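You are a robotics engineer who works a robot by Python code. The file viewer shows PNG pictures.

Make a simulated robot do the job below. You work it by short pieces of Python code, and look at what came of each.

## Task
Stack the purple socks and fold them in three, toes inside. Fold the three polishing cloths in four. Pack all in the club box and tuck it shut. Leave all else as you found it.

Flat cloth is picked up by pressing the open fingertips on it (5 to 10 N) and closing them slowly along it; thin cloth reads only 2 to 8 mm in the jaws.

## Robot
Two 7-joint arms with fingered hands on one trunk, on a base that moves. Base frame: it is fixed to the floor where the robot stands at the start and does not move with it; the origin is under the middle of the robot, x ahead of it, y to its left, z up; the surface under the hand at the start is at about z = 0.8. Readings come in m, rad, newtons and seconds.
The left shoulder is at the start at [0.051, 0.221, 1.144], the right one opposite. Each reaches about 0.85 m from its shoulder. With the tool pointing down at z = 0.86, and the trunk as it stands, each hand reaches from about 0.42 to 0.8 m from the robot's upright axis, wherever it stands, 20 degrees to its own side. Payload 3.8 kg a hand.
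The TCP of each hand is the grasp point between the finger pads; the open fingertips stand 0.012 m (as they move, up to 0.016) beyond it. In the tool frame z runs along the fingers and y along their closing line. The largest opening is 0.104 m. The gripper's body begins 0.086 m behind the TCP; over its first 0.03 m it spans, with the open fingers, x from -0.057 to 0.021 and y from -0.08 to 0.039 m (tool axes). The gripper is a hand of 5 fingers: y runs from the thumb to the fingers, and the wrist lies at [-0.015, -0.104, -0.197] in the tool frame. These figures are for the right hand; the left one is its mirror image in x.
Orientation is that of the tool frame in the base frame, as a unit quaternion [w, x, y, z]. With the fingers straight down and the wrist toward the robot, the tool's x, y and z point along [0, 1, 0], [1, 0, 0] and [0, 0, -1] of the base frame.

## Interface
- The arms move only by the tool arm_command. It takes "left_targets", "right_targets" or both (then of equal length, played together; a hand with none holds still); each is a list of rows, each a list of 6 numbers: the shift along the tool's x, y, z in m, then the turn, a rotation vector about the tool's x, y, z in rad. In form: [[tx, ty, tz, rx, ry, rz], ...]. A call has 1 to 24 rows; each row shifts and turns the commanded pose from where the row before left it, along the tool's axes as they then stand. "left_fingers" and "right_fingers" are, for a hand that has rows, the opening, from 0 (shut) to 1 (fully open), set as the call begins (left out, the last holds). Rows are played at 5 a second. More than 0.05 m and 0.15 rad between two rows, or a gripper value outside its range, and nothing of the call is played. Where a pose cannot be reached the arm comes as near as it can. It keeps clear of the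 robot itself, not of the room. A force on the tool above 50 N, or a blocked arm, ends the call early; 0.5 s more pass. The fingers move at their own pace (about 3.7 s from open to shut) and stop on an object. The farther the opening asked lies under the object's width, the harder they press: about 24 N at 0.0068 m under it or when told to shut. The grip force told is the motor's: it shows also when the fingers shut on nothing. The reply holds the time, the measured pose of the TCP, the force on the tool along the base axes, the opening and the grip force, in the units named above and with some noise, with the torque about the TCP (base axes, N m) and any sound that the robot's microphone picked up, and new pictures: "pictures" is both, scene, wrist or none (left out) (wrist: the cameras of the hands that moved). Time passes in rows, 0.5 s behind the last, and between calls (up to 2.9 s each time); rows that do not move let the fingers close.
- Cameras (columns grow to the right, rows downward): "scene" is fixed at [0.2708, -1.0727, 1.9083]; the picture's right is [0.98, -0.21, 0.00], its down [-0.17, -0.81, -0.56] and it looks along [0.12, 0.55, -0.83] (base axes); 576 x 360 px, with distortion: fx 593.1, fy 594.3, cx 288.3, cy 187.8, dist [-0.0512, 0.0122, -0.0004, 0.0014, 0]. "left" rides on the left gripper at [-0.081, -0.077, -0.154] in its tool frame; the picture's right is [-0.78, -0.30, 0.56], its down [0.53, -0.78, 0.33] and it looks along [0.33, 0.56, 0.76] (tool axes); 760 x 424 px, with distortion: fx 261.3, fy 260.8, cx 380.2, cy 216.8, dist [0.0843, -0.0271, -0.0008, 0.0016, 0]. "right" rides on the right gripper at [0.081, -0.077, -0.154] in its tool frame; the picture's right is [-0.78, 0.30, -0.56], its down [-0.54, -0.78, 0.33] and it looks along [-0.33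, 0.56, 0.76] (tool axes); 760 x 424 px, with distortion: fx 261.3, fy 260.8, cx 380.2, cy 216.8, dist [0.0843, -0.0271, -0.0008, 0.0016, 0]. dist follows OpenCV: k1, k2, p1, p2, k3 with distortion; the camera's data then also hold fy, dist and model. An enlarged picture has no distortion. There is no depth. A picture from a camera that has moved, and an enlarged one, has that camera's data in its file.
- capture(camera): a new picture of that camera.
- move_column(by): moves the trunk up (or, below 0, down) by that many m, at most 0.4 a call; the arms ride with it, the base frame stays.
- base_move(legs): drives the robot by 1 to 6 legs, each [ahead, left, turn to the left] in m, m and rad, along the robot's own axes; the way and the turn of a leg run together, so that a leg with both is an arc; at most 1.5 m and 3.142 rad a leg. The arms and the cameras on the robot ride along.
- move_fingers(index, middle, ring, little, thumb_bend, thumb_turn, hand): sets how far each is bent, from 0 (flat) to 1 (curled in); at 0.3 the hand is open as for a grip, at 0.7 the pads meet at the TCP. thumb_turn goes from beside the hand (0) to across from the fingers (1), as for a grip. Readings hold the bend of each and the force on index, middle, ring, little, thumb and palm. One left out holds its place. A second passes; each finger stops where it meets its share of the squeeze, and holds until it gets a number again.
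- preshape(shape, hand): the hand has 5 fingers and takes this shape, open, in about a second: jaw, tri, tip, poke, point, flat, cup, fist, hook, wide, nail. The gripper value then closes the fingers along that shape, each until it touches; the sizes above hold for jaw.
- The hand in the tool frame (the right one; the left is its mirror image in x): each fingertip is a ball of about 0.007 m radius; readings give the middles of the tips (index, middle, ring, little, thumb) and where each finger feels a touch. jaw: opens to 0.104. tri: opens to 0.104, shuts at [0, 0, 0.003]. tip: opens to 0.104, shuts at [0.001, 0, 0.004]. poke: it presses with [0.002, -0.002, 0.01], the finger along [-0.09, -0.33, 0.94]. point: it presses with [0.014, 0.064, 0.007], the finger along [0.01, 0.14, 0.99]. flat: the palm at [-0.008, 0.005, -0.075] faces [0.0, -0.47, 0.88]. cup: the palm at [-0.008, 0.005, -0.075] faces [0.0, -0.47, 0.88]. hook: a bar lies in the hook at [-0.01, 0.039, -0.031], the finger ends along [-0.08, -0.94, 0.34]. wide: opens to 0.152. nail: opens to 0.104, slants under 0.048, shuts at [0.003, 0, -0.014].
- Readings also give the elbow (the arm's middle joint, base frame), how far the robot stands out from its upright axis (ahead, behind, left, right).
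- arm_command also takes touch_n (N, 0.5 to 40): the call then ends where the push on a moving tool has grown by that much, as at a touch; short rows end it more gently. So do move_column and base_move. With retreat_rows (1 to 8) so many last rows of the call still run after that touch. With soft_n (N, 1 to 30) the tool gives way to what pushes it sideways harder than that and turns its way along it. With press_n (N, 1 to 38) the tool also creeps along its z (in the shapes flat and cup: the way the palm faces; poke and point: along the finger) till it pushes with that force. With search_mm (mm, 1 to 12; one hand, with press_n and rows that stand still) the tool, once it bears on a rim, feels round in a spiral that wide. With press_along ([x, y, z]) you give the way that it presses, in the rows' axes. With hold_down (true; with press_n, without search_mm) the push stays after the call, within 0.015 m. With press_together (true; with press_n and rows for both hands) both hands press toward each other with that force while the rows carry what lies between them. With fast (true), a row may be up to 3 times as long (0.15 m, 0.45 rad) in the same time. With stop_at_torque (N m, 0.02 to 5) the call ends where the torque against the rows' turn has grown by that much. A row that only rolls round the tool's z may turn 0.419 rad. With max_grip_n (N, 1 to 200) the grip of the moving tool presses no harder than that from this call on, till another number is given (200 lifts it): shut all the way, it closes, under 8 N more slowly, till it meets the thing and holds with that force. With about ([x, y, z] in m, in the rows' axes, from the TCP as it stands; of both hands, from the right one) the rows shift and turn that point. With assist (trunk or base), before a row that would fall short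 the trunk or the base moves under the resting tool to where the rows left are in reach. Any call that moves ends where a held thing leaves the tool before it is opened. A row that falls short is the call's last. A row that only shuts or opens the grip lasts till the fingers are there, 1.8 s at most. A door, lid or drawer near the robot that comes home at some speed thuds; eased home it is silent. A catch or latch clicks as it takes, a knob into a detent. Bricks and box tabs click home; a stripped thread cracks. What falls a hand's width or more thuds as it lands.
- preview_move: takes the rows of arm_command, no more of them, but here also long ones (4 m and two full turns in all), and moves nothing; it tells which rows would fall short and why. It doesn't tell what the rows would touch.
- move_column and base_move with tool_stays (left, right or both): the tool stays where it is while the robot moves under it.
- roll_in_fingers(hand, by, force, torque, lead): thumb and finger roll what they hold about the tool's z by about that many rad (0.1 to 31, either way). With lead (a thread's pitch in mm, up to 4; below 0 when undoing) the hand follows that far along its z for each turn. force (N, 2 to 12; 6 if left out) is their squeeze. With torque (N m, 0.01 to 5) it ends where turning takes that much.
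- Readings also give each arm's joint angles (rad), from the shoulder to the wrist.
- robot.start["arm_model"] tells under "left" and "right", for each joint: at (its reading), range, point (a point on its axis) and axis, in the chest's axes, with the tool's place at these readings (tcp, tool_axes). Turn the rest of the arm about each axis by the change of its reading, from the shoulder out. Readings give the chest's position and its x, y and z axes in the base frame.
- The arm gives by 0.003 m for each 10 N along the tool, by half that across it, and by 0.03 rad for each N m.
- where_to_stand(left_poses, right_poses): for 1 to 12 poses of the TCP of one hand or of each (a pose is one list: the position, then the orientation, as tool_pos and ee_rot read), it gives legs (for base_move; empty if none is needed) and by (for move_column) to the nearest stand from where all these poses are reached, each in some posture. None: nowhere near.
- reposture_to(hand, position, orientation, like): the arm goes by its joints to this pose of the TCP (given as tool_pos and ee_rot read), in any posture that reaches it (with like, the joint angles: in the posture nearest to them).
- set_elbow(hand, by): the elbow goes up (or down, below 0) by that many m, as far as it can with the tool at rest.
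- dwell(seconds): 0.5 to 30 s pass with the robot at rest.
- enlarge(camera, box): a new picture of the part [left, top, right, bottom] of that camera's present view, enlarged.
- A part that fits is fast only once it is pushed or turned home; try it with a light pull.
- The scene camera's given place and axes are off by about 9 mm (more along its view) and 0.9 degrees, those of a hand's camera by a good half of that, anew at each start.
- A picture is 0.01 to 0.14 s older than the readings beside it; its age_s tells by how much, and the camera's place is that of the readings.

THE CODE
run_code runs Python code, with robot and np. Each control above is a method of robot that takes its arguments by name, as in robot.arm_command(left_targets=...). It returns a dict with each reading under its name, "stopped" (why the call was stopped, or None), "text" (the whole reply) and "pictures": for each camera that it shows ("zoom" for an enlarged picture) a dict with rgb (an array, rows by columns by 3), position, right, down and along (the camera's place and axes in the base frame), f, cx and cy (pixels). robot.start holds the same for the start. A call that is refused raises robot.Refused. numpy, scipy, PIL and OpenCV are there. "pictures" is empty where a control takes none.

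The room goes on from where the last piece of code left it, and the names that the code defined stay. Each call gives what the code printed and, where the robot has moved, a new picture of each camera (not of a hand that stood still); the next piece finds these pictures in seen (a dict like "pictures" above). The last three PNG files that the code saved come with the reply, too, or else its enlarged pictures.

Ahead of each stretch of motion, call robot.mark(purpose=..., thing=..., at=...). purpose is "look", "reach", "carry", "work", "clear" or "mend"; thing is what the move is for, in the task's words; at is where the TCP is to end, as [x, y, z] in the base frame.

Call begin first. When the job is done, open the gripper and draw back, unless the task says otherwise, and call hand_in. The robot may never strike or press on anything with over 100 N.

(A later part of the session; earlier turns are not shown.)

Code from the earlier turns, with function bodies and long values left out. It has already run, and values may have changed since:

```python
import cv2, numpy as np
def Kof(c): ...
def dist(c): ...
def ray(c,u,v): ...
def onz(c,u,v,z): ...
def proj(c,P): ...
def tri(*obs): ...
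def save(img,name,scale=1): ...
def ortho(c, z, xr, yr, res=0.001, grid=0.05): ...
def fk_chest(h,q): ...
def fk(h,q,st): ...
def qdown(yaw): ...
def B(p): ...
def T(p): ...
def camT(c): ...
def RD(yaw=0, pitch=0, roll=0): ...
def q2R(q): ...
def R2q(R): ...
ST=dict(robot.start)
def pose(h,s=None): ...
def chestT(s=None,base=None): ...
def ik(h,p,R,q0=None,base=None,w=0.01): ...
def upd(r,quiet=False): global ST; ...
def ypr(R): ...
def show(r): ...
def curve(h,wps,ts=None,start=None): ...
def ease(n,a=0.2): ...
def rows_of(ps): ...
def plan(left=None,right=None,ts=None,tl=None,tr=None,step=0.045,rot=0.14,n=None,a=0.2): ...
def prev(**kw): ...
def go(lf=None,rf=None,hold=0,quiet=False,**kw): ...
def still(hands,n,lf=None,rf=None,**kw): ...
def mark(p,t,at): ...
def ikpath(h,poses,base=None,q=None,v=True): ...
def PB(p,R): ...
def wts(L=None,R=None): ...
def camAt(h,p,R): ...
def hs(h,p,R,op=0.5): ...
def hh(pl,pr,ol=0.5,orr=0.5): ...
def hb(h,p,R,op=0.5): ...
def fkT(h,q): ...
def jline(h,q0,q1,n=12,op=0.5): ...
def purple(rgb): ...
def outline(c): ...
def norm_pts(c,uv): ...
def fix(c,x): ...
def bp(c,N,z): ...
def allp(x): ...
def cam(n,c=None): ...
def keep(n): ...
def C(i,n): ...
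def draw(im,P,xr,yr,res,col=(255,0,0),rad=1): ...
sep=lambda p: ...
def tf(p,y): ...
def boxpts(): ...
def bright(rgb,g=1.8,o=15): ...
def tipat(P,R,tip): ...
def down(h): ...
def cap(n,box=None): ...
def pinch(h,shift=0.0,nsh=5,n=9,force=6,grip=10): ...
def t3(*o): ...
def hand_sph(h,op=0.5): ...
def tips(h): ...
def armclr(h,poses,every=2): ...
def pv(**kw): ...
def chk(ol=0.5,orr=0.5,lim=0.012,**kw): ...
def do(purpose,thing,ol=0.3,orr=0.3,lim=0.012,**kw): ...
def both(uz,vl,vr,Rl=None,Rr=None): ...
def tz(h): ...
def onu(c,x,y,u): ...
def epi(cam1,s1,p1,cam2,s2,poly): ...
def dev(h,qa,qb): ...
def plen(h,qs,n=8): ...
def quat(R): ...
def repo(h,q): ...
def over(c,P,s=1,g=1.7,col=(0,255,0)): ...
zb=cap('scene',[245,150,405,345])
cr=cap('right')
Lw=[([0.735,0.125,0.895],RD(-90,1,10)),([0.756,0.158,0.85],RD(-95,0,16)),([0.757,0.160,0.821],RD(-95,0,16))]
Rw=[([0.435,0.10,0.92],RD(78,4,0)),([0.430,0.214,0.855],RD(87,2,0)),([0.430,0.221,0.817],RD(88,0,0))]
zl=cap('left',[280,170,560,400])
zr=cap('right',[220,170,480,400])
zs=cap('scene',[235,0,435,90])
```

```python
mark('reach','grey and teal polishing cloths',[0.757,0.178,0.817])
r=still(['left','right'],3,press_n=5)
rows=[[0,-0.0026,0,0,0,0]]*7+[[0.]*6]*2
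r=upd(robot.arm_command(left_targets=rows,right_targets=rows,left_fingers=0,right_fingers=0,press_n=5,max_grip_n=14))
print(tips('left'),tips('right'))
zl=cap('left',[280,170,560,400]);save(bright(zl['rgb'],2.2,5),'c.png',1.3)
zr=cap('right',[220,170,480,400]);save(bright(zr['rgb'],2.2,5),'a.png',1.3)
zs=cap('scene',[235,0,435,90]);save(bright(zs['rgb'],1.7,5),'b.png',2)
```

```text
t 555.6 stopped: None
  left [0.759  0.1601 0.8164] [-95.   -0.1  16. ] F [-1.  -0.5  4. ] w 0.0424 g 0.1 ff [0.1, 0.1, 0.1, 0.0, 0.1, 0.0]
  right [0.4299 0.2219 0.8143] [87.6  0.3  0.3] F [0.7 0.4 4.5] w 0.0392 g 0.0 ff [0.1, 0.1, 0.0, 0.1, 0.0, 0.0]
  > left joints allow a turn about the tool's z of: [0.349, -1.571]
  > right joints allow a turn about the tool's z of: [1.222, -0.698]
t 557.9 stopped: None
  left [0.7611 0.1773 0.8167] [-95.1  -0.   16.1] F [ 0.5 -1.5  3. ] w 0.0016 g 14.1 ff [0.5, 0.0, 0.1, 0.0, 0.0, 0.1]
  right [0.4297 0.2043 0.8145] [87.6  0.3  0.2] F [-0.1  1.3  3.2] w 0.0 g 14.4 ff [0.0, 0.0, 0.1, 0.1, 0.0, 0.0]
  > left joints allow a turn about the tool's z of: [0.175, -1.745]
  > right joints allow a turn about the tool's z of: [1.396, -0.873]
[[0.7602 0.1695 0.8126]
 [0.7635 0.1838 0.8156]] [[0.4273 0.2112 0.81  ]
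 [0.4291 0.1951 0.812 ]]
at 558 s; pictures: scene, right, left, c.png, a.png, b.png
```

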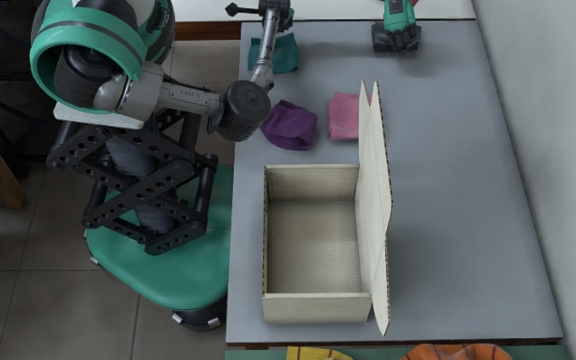

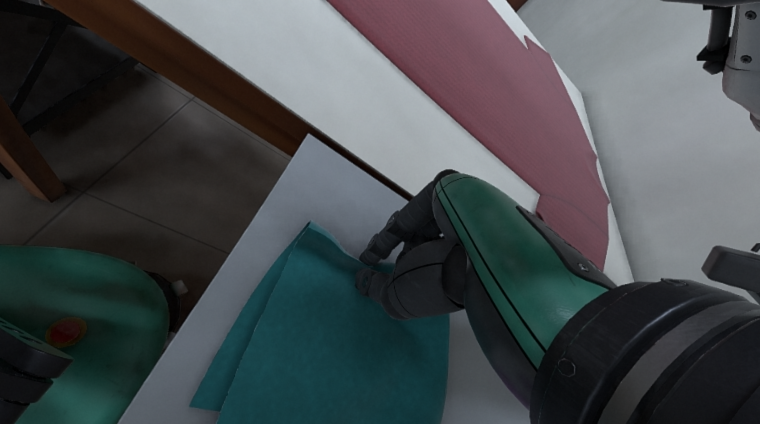

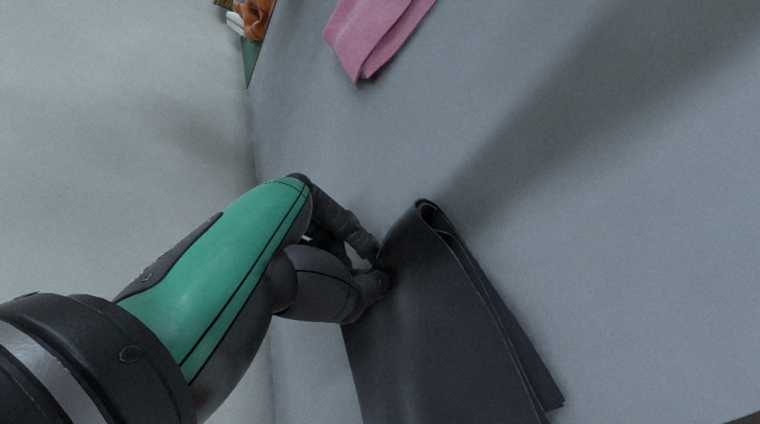

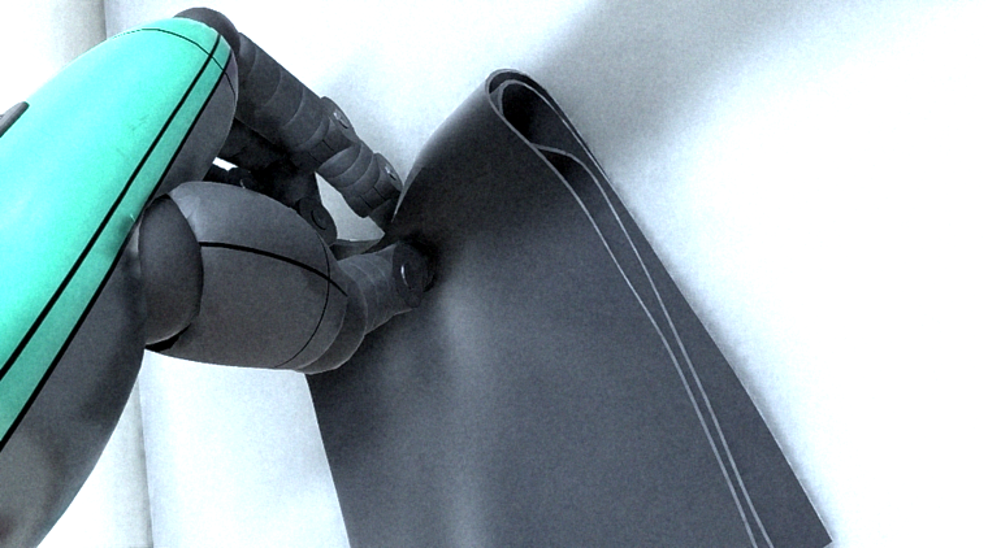

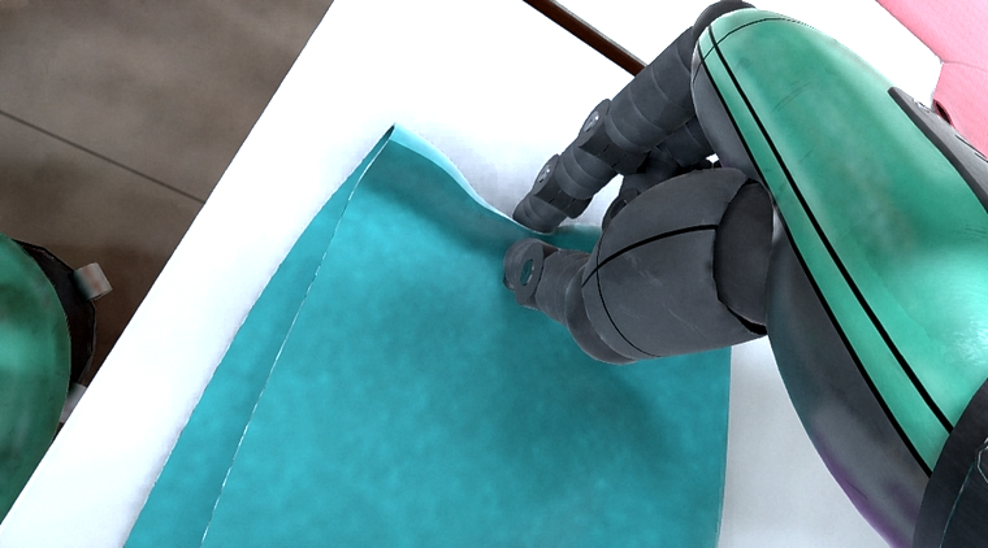

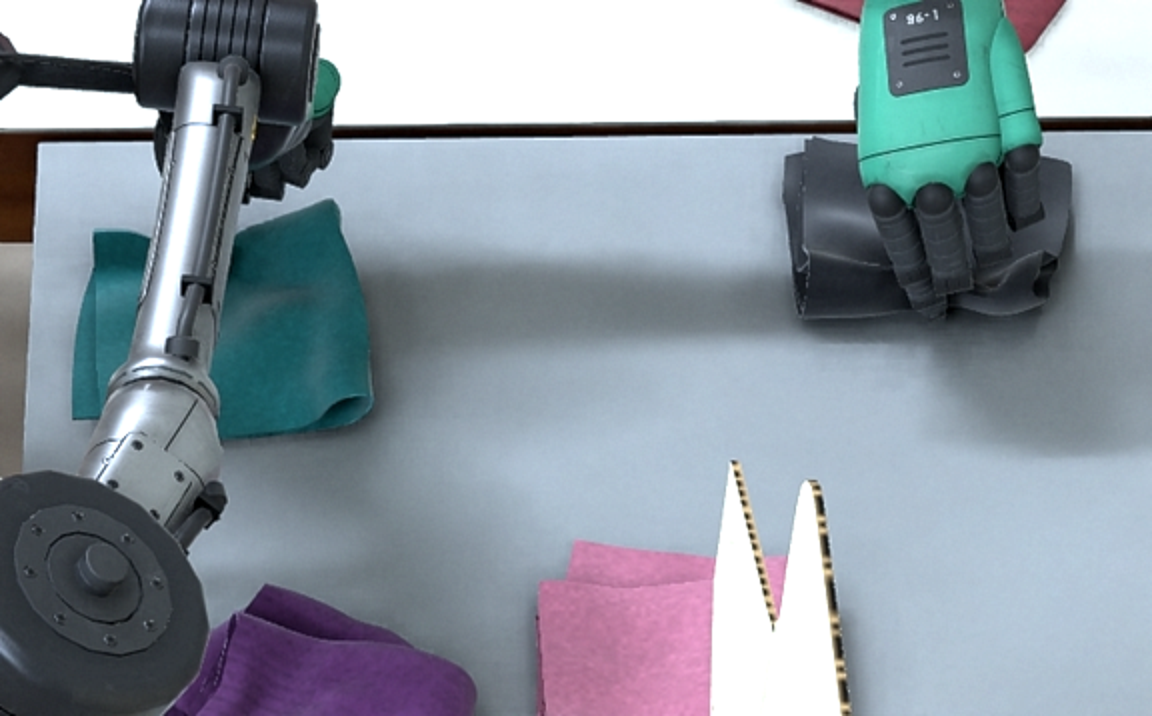

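```python
Lw=[([0.757,0.197,0.875],RD(-95,18,16)),([0.725,0.205,0.965],RD(-95,38,16)),([0.61,0.12,1.05],RD(-95,42,16)),([0.51,0.02,1.09],RD(-95,42,16))]
Rw=[([0.432,0.183,0.873],RD(88,18,0)),([0.44,0.13,0.965],RD(87,38,0)),([0.47,-0.08,1.07],RD(86,42,0)),([0.485,-0.26,1.10],RD(85,42,0))]
ikpath('left',Lw);ikpath('right',Rw)
r=do('carry','grey and teal polishing cloths',0.05,0.05,left=Lw,right=Rw,ts=[0.2,0.42,0.72,1],step=0.036,a=0.15)
print(ST['left_joint angles'],ST['right_joint angles'])
zl=cap('left',[280,170,640,424]);save(bright(zl['rgb'],2.0,5),'c.png',1.3)
zr=cap('right',[130,170,490,424]);save(bright(zr['rgb'],2.0,5),'a.png',1.3)
```

```text
left [0.757 0.197 0.875] [-95.  18.  16.] err 0.0000 0.000 [ 1.15  0.52 -0.46  0.56  1.66 -1.52 -1.89] elb [0.41 0.3  1.06] wr [0.73 0.36 1.03]
left [0.725 0.205 0.965] [-95.  38.  16.] err 0.0000 0.000 [ 1.03  0.62 -0.26  0.76  1.92 -1.65 -1.71] elb [0.38 0.33 1.04] wr [0.7  0.41 1.05]
left [0.61 0.12 1.05] [-95.  42.  16.] err 0.0000 0.000 [ 0.53  0.71  0.01  1.71  2.02 -1.39 -1.2 ] elb [0.29 0.36 0.98] wr [0.59 0.33 1.12]
left [0.51 0.02 1.09] [-95.  42.  16.] err 0.0000 0.000 [ 0.38  0.71 -0.    2.22  1.86 -1.14 -0.85] elb [0.26 0.36 0.96] wr [0.49 0.23 1.16]
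right [0.432 0.183 0.873] [88. 18.  0.] err 0.0000 0.000 [ 1.09  0.17 -1.44  1.74  1.14 -0.73 -0.17] elb [ 0.37 -0.3   1.01] wr [0.44 0.02 1.03]
right [0.44  0.13  0.965] [87. 38. -0.] err 0.0000 0.000 [ 0.98  0.45 -1.24  2.    1.42 -0.54 -0.44] elb [ 0.33 -0.38  1.  ] wr [ 0.44 -0.07  1.06]
right [ 0.47 -0.08  1.07] [86. 42.  0.] err 0.0000 0.000 [ 0.72  0.9  -0.55  2.15  2.11 -0.93 -0.84] elb [ 0.24 -0.49  1.02] wr [ 0.47 -0.29  1.15]
right [ 0.485 -0.26   1.1  ] [85. 42.  0.] err 0.0000 0.000 [ 0.49  1.07 -0.08  1.88  2.44 -1.35 -1.07] elb [ 0.18 -0.52  1.05] wr [ 0.48 -0.47  1.18]
hand-hand 0.142 | box L 0.209 R 0.076 | min z L 0.805 R 0.803 | arm {'left': (0.399, array([ 0.38,  0.77, -0.03,  2.22,  1.91, -1.09, -0.87])), 'right': (0.063, array([ 0.56,  1.24, -0.25,  1.88,  2.61, -1.26, -1.2 ]))}
30 rows: every row is in reach
t 565.1 stopped: None
  left [0.5105 0.0205 1.0875] [-95.   42.1  15.8] F [ 0.5 -0.7 -0.9] w 0.0012 g 14.0 ff [0.0, 0.0, 0.1, 0.0, 0.1, 0.0]
  right [ 0.4868 -0.2595  1.0991] [85.  42.   0.2] F [ 0.1  1.  -0.7] w 0.0 g 13.3 ff [0.0, 0.0, 0.0, 0.0, 0.1, 0.0]
  > left joints allow a turn about the tool's z of: [2.793, -0.698]
  > right joints allow a turn about the tool's z of: [0.349, -2.094]
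[0.377, 0.799, -0.038, 2.222, 1.932, -1.068, -0.885] [0.557, 1.222, -0.234, 1.876, 2.585, -1.271, -1.182]
at 565 s; pictures: scene, right, left, c.png, a.png
```

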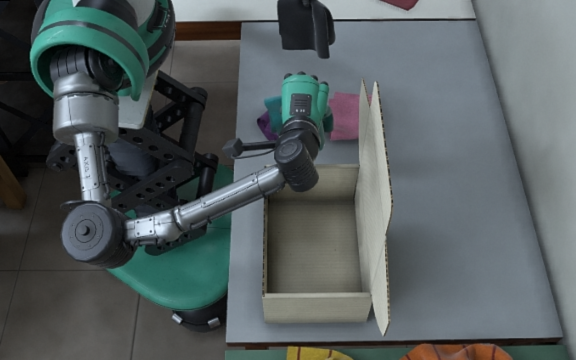

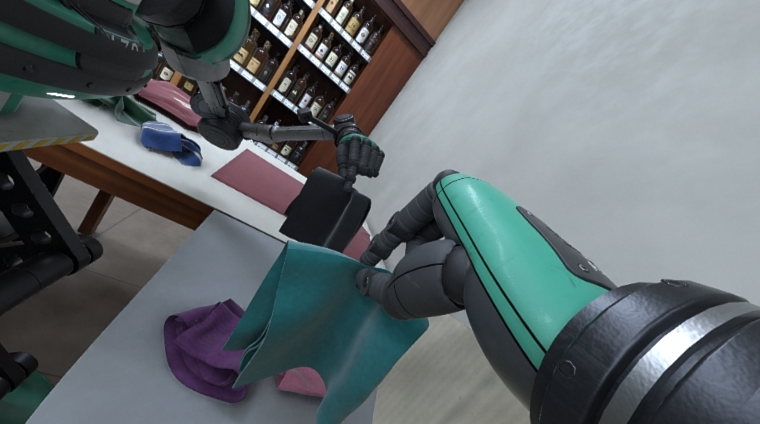

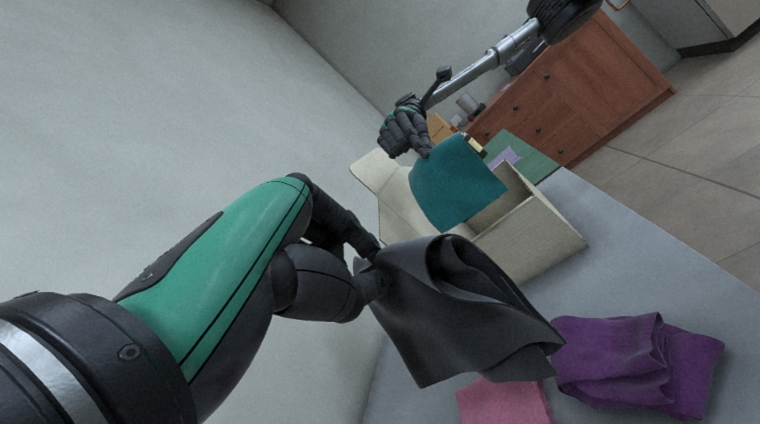

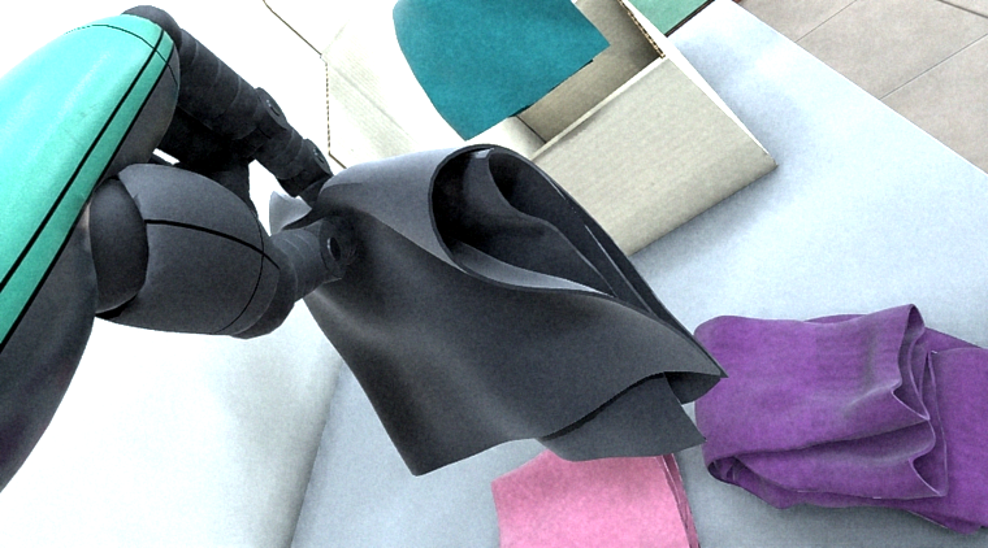

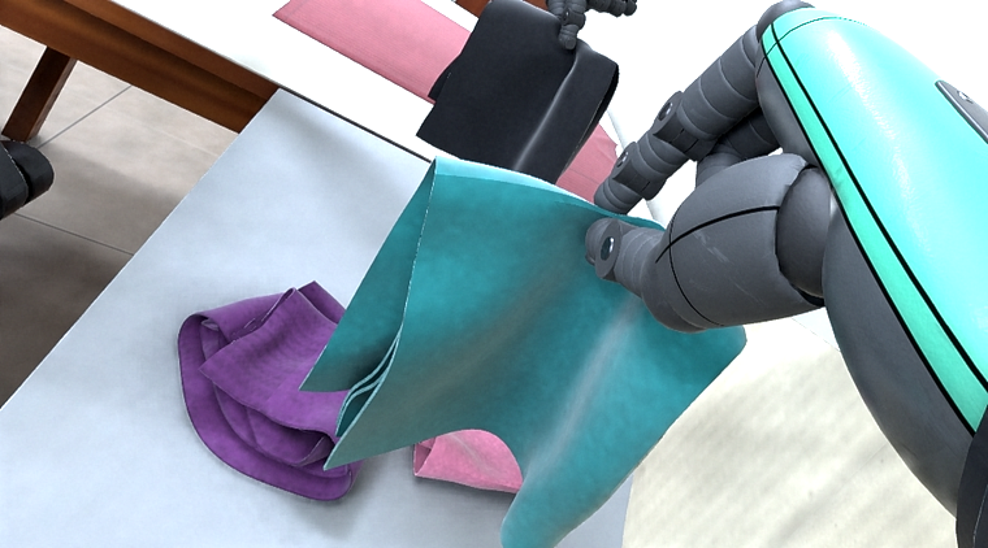

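```python
print(ST.get('stands out'),[l for l in r['text'].split('\n') if 'stands' in l])
mark('carry','grey and teal polishing cloths',[0.495,-0.33,1.088])
r=upd(robot.base_move(legs=[[0.008,-0.386,0.086]]))
x,y,hd=ST['robot x, y, heading'];print(T([x,y,0]),np.degrees(hd+0.199))
zs=cap('scene',[235,90,435,345]);save(bright(zs['rgb'],1.6,5),'b.png',2)
zl=cap('left',[280,100,700,424]);save(bright(zl['rgb'],1.7,5),'c.png',1.4)
```

```text
[0.47, 0.38, 0.51, 0.57] ['stands out: [0.47, 0.38, 0.51, 0.57]']
t 568.5 stopped: None
  left [ 0.4964 -0.3318  1.0879] [-89.9  41.9  16. ] F [ 0.3 -0.5 -0.5] w 0.0012 g 14.0 ff [0.1, 0.0, 0.0, 0.0, 0.0, 0.0]
  right [ 0.4979 -0.6132  1.0989] [90.2 42.  -0. ] F [-0.1  1.2 -0.6] w 0.0 g 14.2 ff [0.1, 0.1, 0.1, 0.0, 0.1, 0.0]
[ 0.0931 -0.4228  0.    ] 0.2864788975654119
at 569 s; pictures: scene, right, left, b.png, c.png
```

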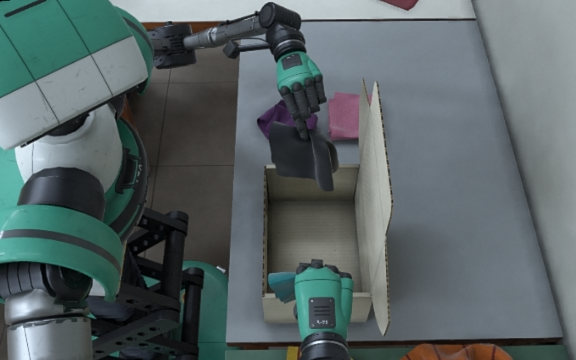

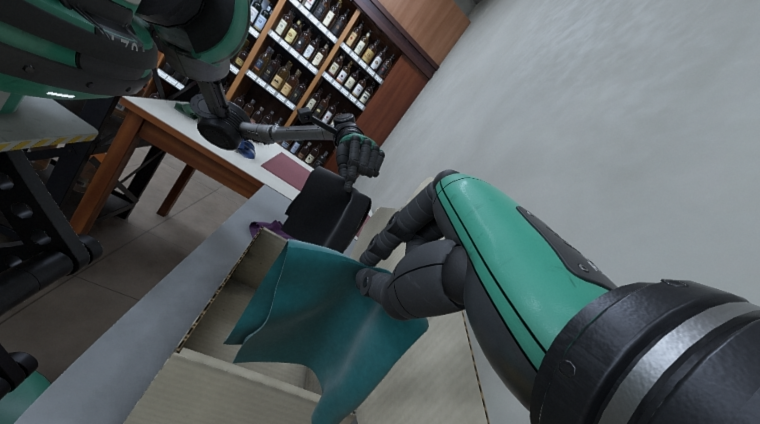

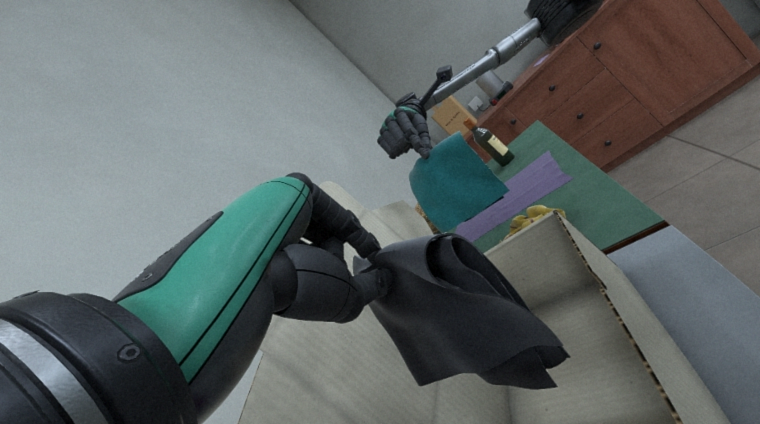

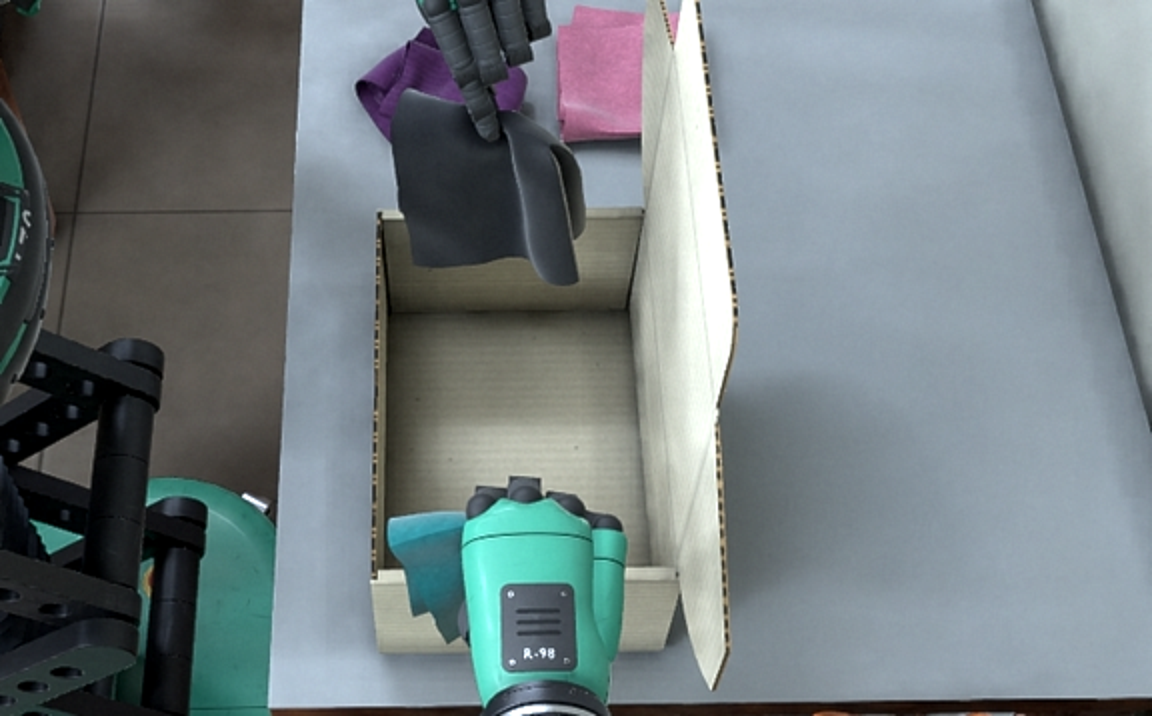

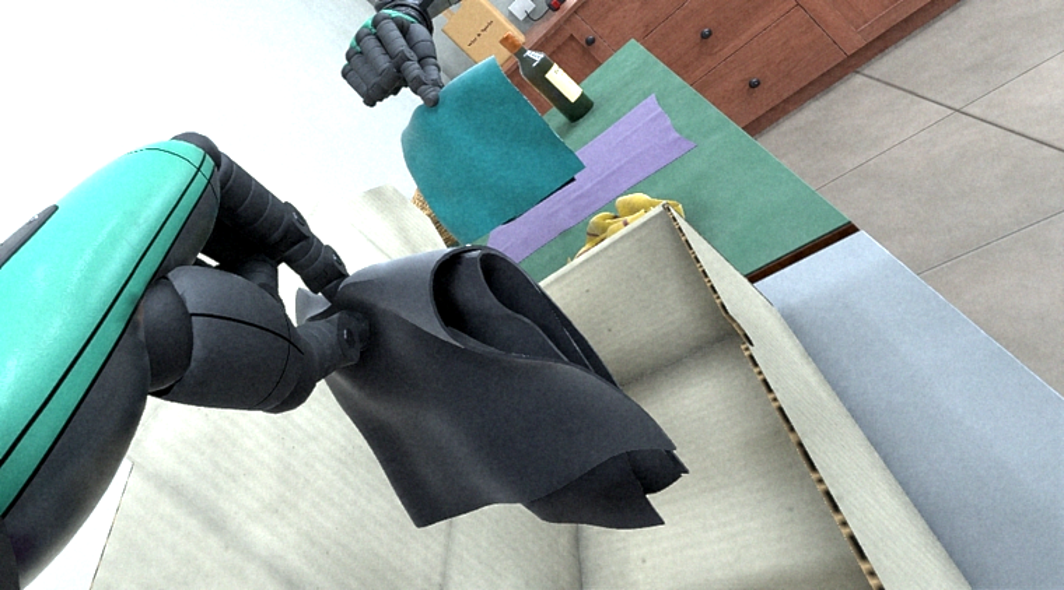

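```python
print('idx L',proj(zs,tips('left'))*2,'seen (488,128)')
print('box corners from scene',[onz(zs,x/2,y/2,0.92).round(3) for x,y in[(377,211),(643,208),(372,580),(678,578),(385,219),(385,570)]])
print('from left cam',onz(zl,667/1.4,204/1.4,0.92),t3((zl,1.4,667,204),(zs,2,372,580)))
cr=cap('right');print('from right cam',onz(cr,264,228,0.92),t3((cr,1,264,228),(zs,2,377,211)),onz(cr,178,351,0.92))
print('floor',[onz(zs,x/2,y/2,0.803).round(3) for x,y in[(390,312),(630,310),(650,560)]])
print('grey corners',t3((zs,2,412,265),(zl,1.4,690,473)),t3((zs,2,412,265),(zl,1.4,663,524)),t3((zs,2,583,235),(zl,1.4,420,526)))
print('grey R',t3((zs,2,412,265),(cr,1,279,232)))
```

```text
idx L [[481.5194 129.727 ]
 [482.9763 120.7883]] seen (488,128)
box corners from scene [array([ 0.423, -0.28 ,  0.92 ]), array([ 0.618, -0.279,  0.92 ]), array([ 0.425, -0.569,  0.92 ]), array([ 0.619, -0.569,  0.92 ]), array([ 0.429, -0.287,  0.92 ]), array([ 0.433, -0.562,  0.92 ])]
from left cam [ 0.4223 -0.5625  0.92  ] (array([ 0.4239, -0.5678,  0.917 ]), [0.001, 0.001])
from right cam [ 0.4199 -0.2819  0.92  ] (array([ 0.4215, -0.2786,  0.9181]), [0.0015, 0.0015]) [ 0.4189 -0.5637  0.92  ]
floor [array([ 0.429, -0.293,  0.803]), array([ 0.617, -0.293,  0.803]), array([ 0.617, -0.505,  0.803])]
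grey corners (array([ 0.4534, -0.3425,  0.9439]), [0.004, 0.004]) (array([ 0.4619, -0.3333,  0.9381]), [0.0138, 0.0138]) (array([ 0.571 , -0.3366,  0.9741]), [0.0051, 0.0051])
grey R (array([ 0.4458, -0.3567,  0.9636]), [0.0044, 0.0044])
at 571 s; pictures: none, as the robot has not moved
```

```python
L1=[([0.522,-0.322,1.0],RD(-90,42,16)),([0.530,-0.328,0.946],RD(-90,42,16)),([0.532,-0.36,0.936],RD(-90,40,16)),([0.532,-0.398,0.921],RD(-90,36,15))]
L2=[([0.532,-0.436,0.894],RD(-90,26,13)),([0.532,-0.467,0.862],RD(-90,12,11)),([0.532,-0.482,0.834],RD(-90,-3,10))]
print(chk(0.05,0.05,0.012,left=L1+L2),pv(left=L1+L2))
r=do('carry','grey polishing cloth',0.05,0.05,left=L1,ts=[0.3,0.55,0.76,1],step=0.025,n=15)
zs=cap('scene',[250,130,400,300]);save(bright(zs['rgb'],1.7,5),'b.png',1.8)
zl=cap('left',[280,150,700,424]);save(bright(zl['rgb'],2,5),'c.png',1.4)
zr=cap('right',[150,170,450,424]);save(bright(zr['rgb'],2.0,5),'a.png',1.3)
```

```text
hand-hand 0.162 | box L 0.023 R 0.076 | min z L 0.822 R 1.082 | arm {'left': (0.033, array([ 0.72,  0.28, -0.85,  1.76,  0.88, -1.35, -0.67]))}
14 rows: every row is in reach
True True
hand-hand 0.228 | box L 0.022 R 0.076 | min z L 0.905 R 1.082 | arm {'left': (0.081, array([ 0.33,  0.58, -0.37,  1.98,  1.63, -1.  , -1.17]))}
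16 rows: every row is in reach
t 574.6 stopped: None
  left [ 0.5321 -0.3975  0.9211] [-89.9  36.2  15.1] F [ 0.2 -0.7 -0.7] w 0.0012 g 14.0 ff [0.0, 0.0, 0.1, 0.0, 0.0, 0.0]
  right [ 0.4979 -0.6121  1.0992] [90.2 41.9 -0. ] F [-0.1  1.  -0.5] w 0.0 g 13.9 ff [0.1, 0.0, 0.0, 0.0, 0.0, 0.0]
  > left joints allow a turn about the tool's z of: [2.793, -1.571]
at 575 s; pictures: scene, left, b.png, c.png, a.png
```

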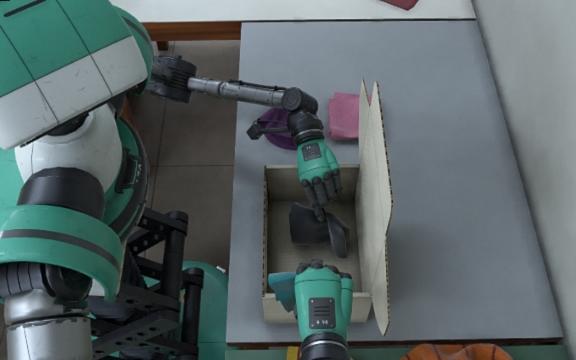

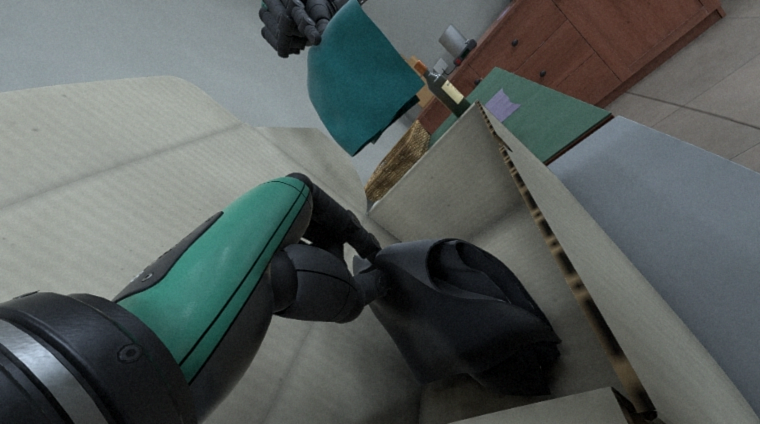

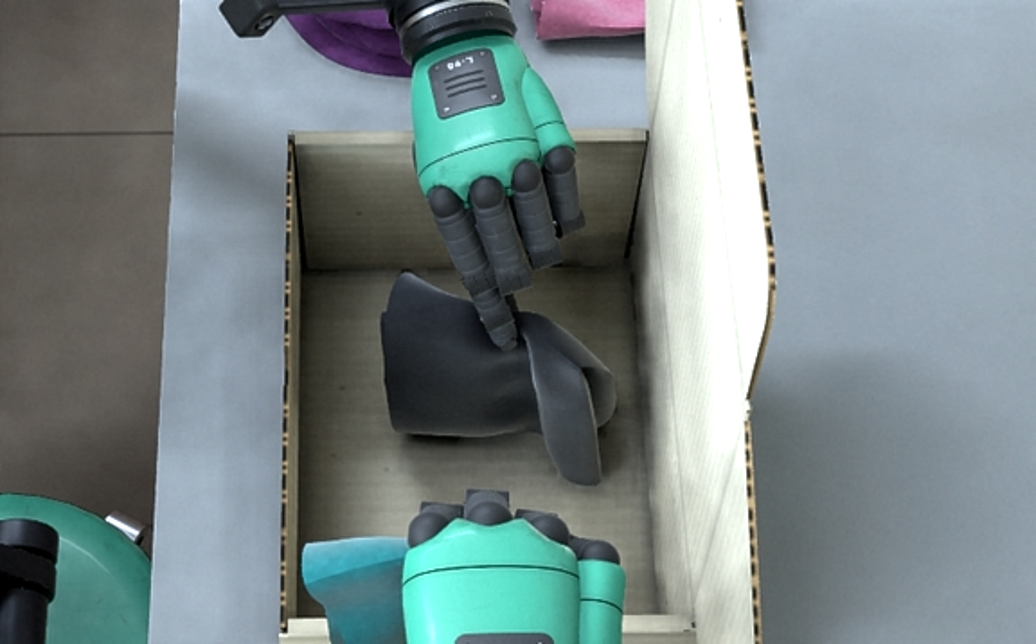

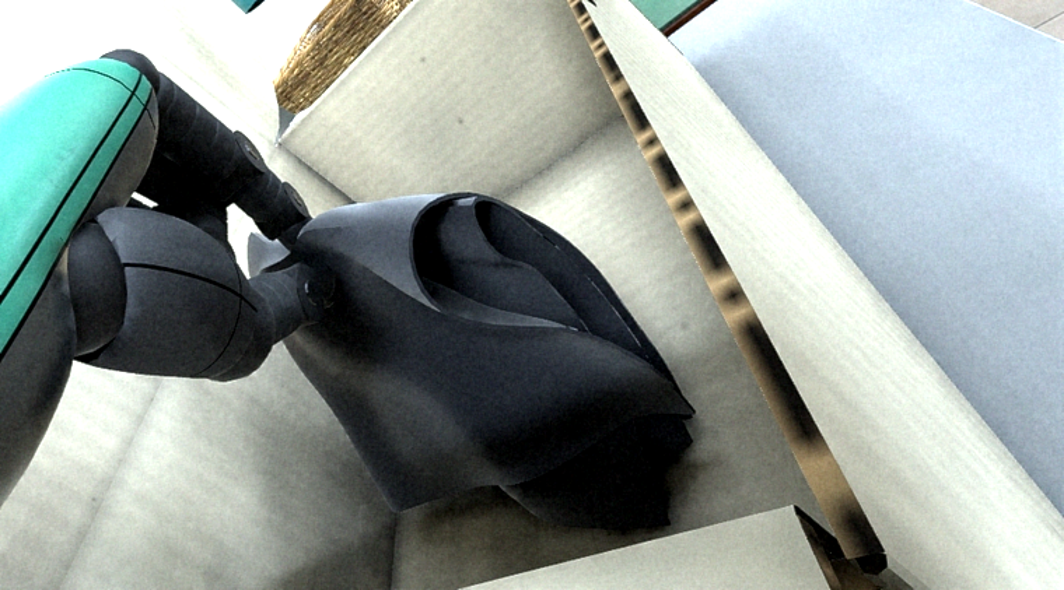

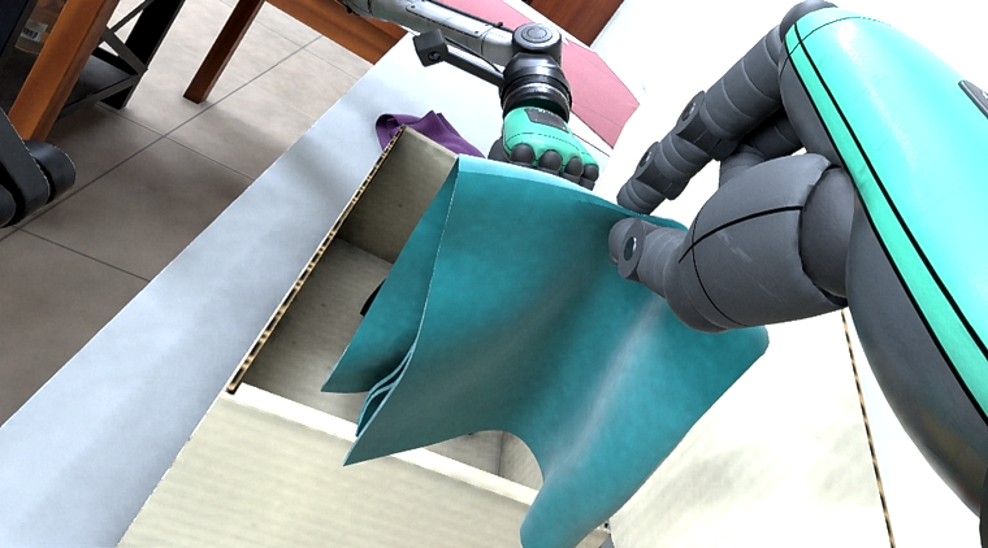

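```python
for p in [(590,483),(600,440),(615,400),(400,432),(540,432),(535,365)]:
    o,d=ray(zs,p[0]/1.8,p[1]/1.8);print(p,[(o+d*(zz-o[2])/d[2]).round(3) for zz in(0.805,0.825,0.85,0.88)])
for p in [(668,525),(690,440),(695,412),(398,510),(500,487),(560,525)]:
    o,d=ray(zl,p[0]/1.4,p[1]/1.4);print(p,[(o+d*(zz-o[2])/d[2]).round(3) for zz in(0.805,0.825,0.85)])
z3=cap('scene',[285,195,360,265]);save(bright(z3['rgb'],2.6,5),'b.png',1.8)
```

```text
(590, 483) [array([ 0.586, -0.433,  0.805]), array([ 0.584, -0.444,  0.825]), array([ 0.581, -0.456,  0.85 ]), array([ 0.578, -0.472,  0.88 ])]
(600, 440) [array([ 0.593, -0.407,  0.805]), array([ 0.591, -0.418,  0.825]), array([ 0.588, -0.431,  0.85 ]), array([ 0.585, -0.447,  0.88 ])]
(615, 400) [array([ 0.603, -0.382,  0.805]), array([ 0.6  , -0.393,  0.825]), array([ 0.597, -0.407,  0.85 ]), array([ 0.594, -0.424,  0.88 ])]
(400, 432) [array([ 0.483, -0.401,  0.805]), array([ 0.483, -0.412,  0.825]), array([ 0.482, -0.425,  0.85 ]), array([ 0.482, -0.441,  0.88 ])]
(540, 432) [array([ 0.56 , -0.402,  0.805]), array([ 0.558, -0.412,  0.825]), array([ 0.557, -0.426,  0.85 ]), array([ 0.554, -0.442,  0.88 ])]
(535, 365) [array([ 0.559, -0.359,  0.805]), array([ 0.558, -0.371,  0.825]), array([ 0.556, -0.385,  0.85 ]), array([ 0.553, -0.402,  0.88 ])]
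(668, 525) [array([ 0.499, -0.36 ,  0.805]), array([ 0.489, -0.349,  0.825]), array([ 0.476, -0.334,  0.85 ])]
(690, 440) [array([ 0.486, -0.381,  0.805]), array([ 0.477, -0.367,  0.825]), array([ 0.466, -0.349,  0.85 ])]
(695, 412) [array([ 0.481, -0.388,  0.805]), array([ 0.473, -0.373,  0.825]), array([ 0.463, -0.355,  0.85 ])]
(398, 510) [array([ 0.612, -0.394,  0.805]), array([ 0.589, -0.379,  0.825]), array([ 0.56 , -0.359,  0.85 ])]
(500, 487) [array([ 0.557, -0.388,  0.805]), array([ 0.54 , -0.373,  0.825]), array([ 0.519, -0.355,  0.85 ])]
(560, 525) [array([ 0.534, -0.369,  0.805]), array([ 0.519, -0.356,  0.825]), array([ 0.502, -0.341,  0.85 ])]
at 576 s; pictures: b.png
```

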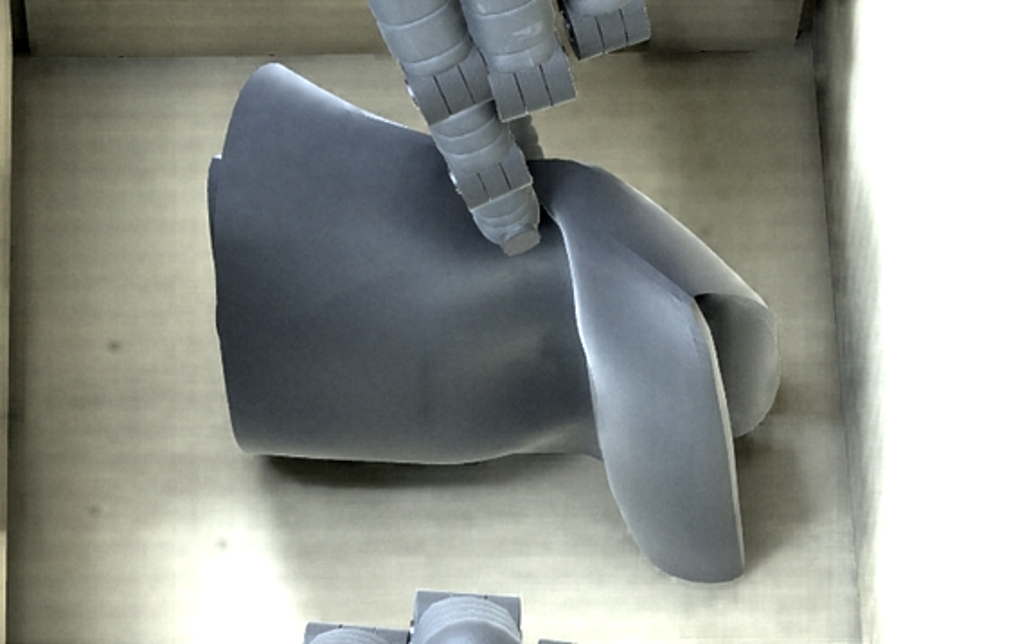

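```python
L2=[([0.530,-0.412,0.904],RD(-90,27,14)),([0.526,-0.455,0.892],RD(-90,18,13))]
r=do('carry','grey polishing cloth',0.05,0.05,left=L2,step=0.012)
zs=cap('scene',[275,190,370,280]);save(bright(zs['rgb'],2.4,5),'b.png',1.7)
zl=cap('left',[280,150,700,424]);save(bright(zl['rgb'],2.2,5),'c.png',1.4)
```

```text
hand-hand 0.170 | box L 0.037 R 0.076 | min z L 0.878 R 1.083 | arm {'left': (0.066, array([ 0.56,  0.48, -0.65,  1.97,  1.19, -1.11, -0.81]))}
11 rows: every row is in reach
t 578.3 stopped: None
  left [ 0.5251 -0.4547  0.8921] [-89.9  18.2  13. ] F [ 0.2 -0.8 -0.6] w 0.0008 g 14.3 ff [0.1, 0.1, 0.0, 0.1, 0.1, 0.0]
  right [ 0.498  -0.6121  1.0992] [90.2 41.9 -0. ] F [-0.1  1.  -0.6] w 0.0 g 14.2 ff [0.0, 0.0, 0.1, 0.1, 0.1, 0.0]
  > left joints allow a turn about the tool's z of: [2.967, -1.745]
at 579 s; pictures: scene, left, b.png, c.png
```

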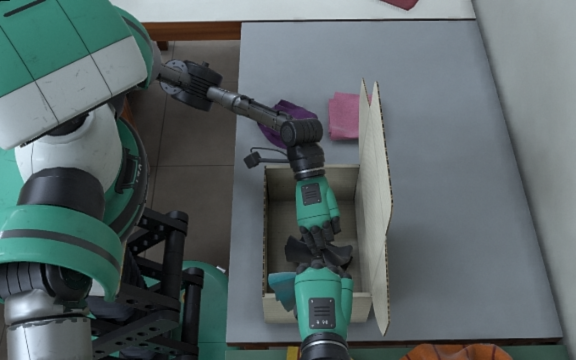

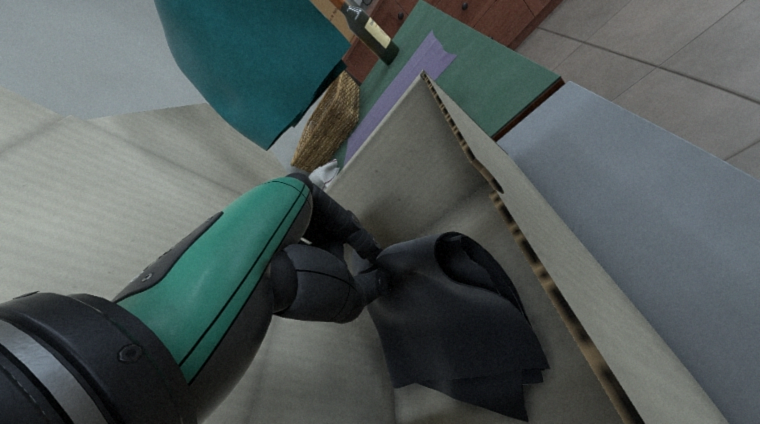

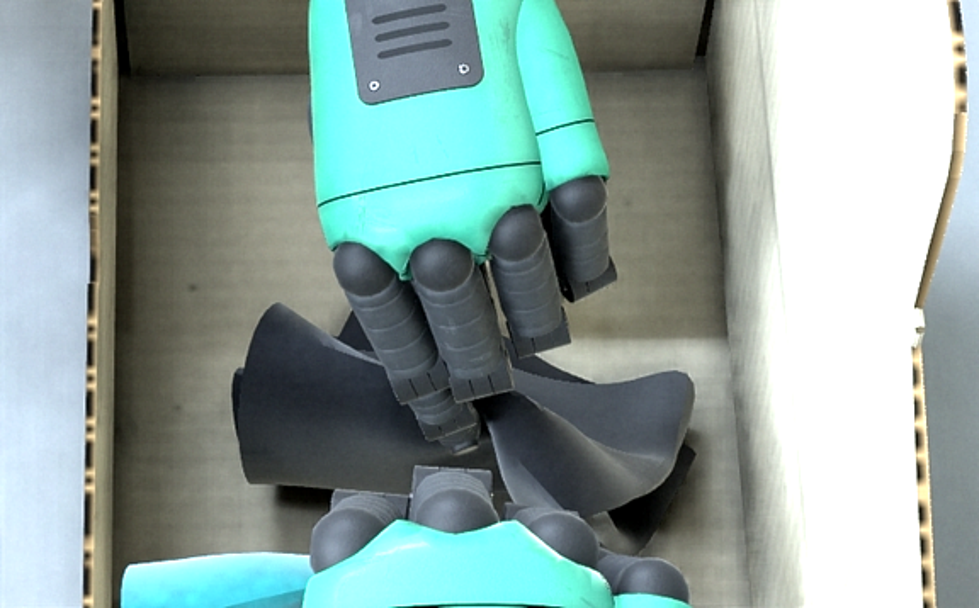

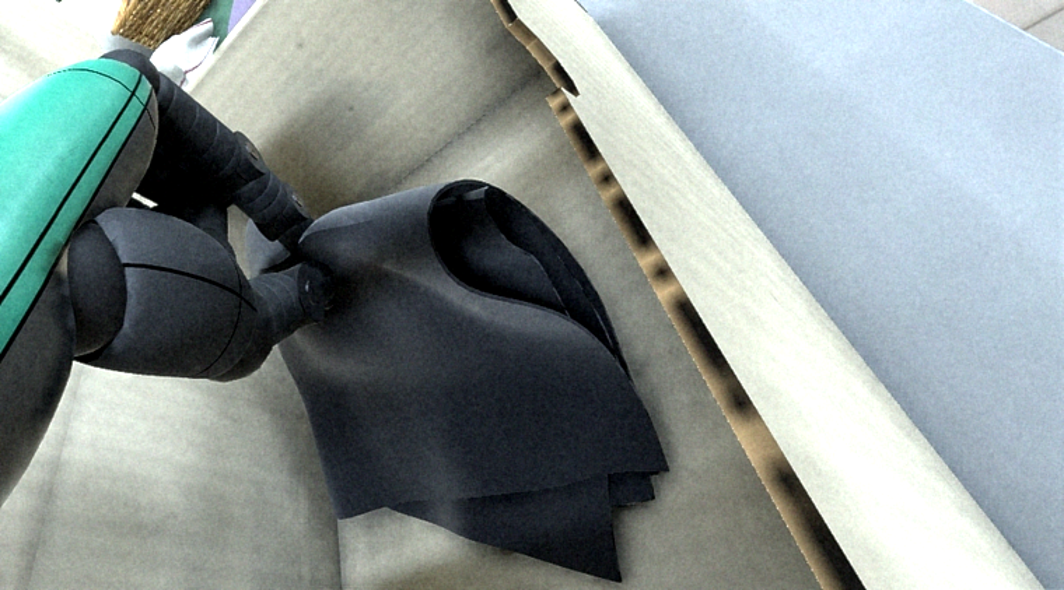

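```python
L2=[([0.524,-0.481,0.863],RD(-90,12,12)),([0.524,-0.492,0.833],RD(-90,6,12))]
r=do('carry','grey polishing cloth',0.05,0.05,left=L2,step=0.012)
zs=cap('scene',[275,190,370,290]);save(bright(zs['rgb'],2.4,5),'b.png',1.7)
zl=cap('left',[280,150,700,424]);save(bright(zl['rgb'],2.2,5),'c.png',1.4)
```

```text
hand-hand 0.163 | box L 0.019 R 0.076 | min z L 0.821 R 1.083 | arm {'left': (0.028, array([ 0.66,  0.36, -0.86,  1.82,  0.95, -1.16, -0.7 ]))}
8 rows: every row is in reach
t 580.4 stopped: None
  left [ 0.524  -0.4918  0.8333] [-90.2   5.8  11.8] F [ 0.3 -1.1 -0.4] w 0.0006 g 13.7 ff [0.0, 0.1, 0.1, 0.1, 0.0, 0.1]
  right [ 0.4981 -0.6122  1.0992] [90.2 41.9 -0. ] F [-0.1  1.  -0.5] w 0.0 g 13.9 ff [0.0, 0.0, 0.0, 0.0, 0.0, 0.0]
  > left joints allow a turn about the tool's z of: [2.967, -1.745]
at 580 s; pictures: scene, left, b.png, c.png
```

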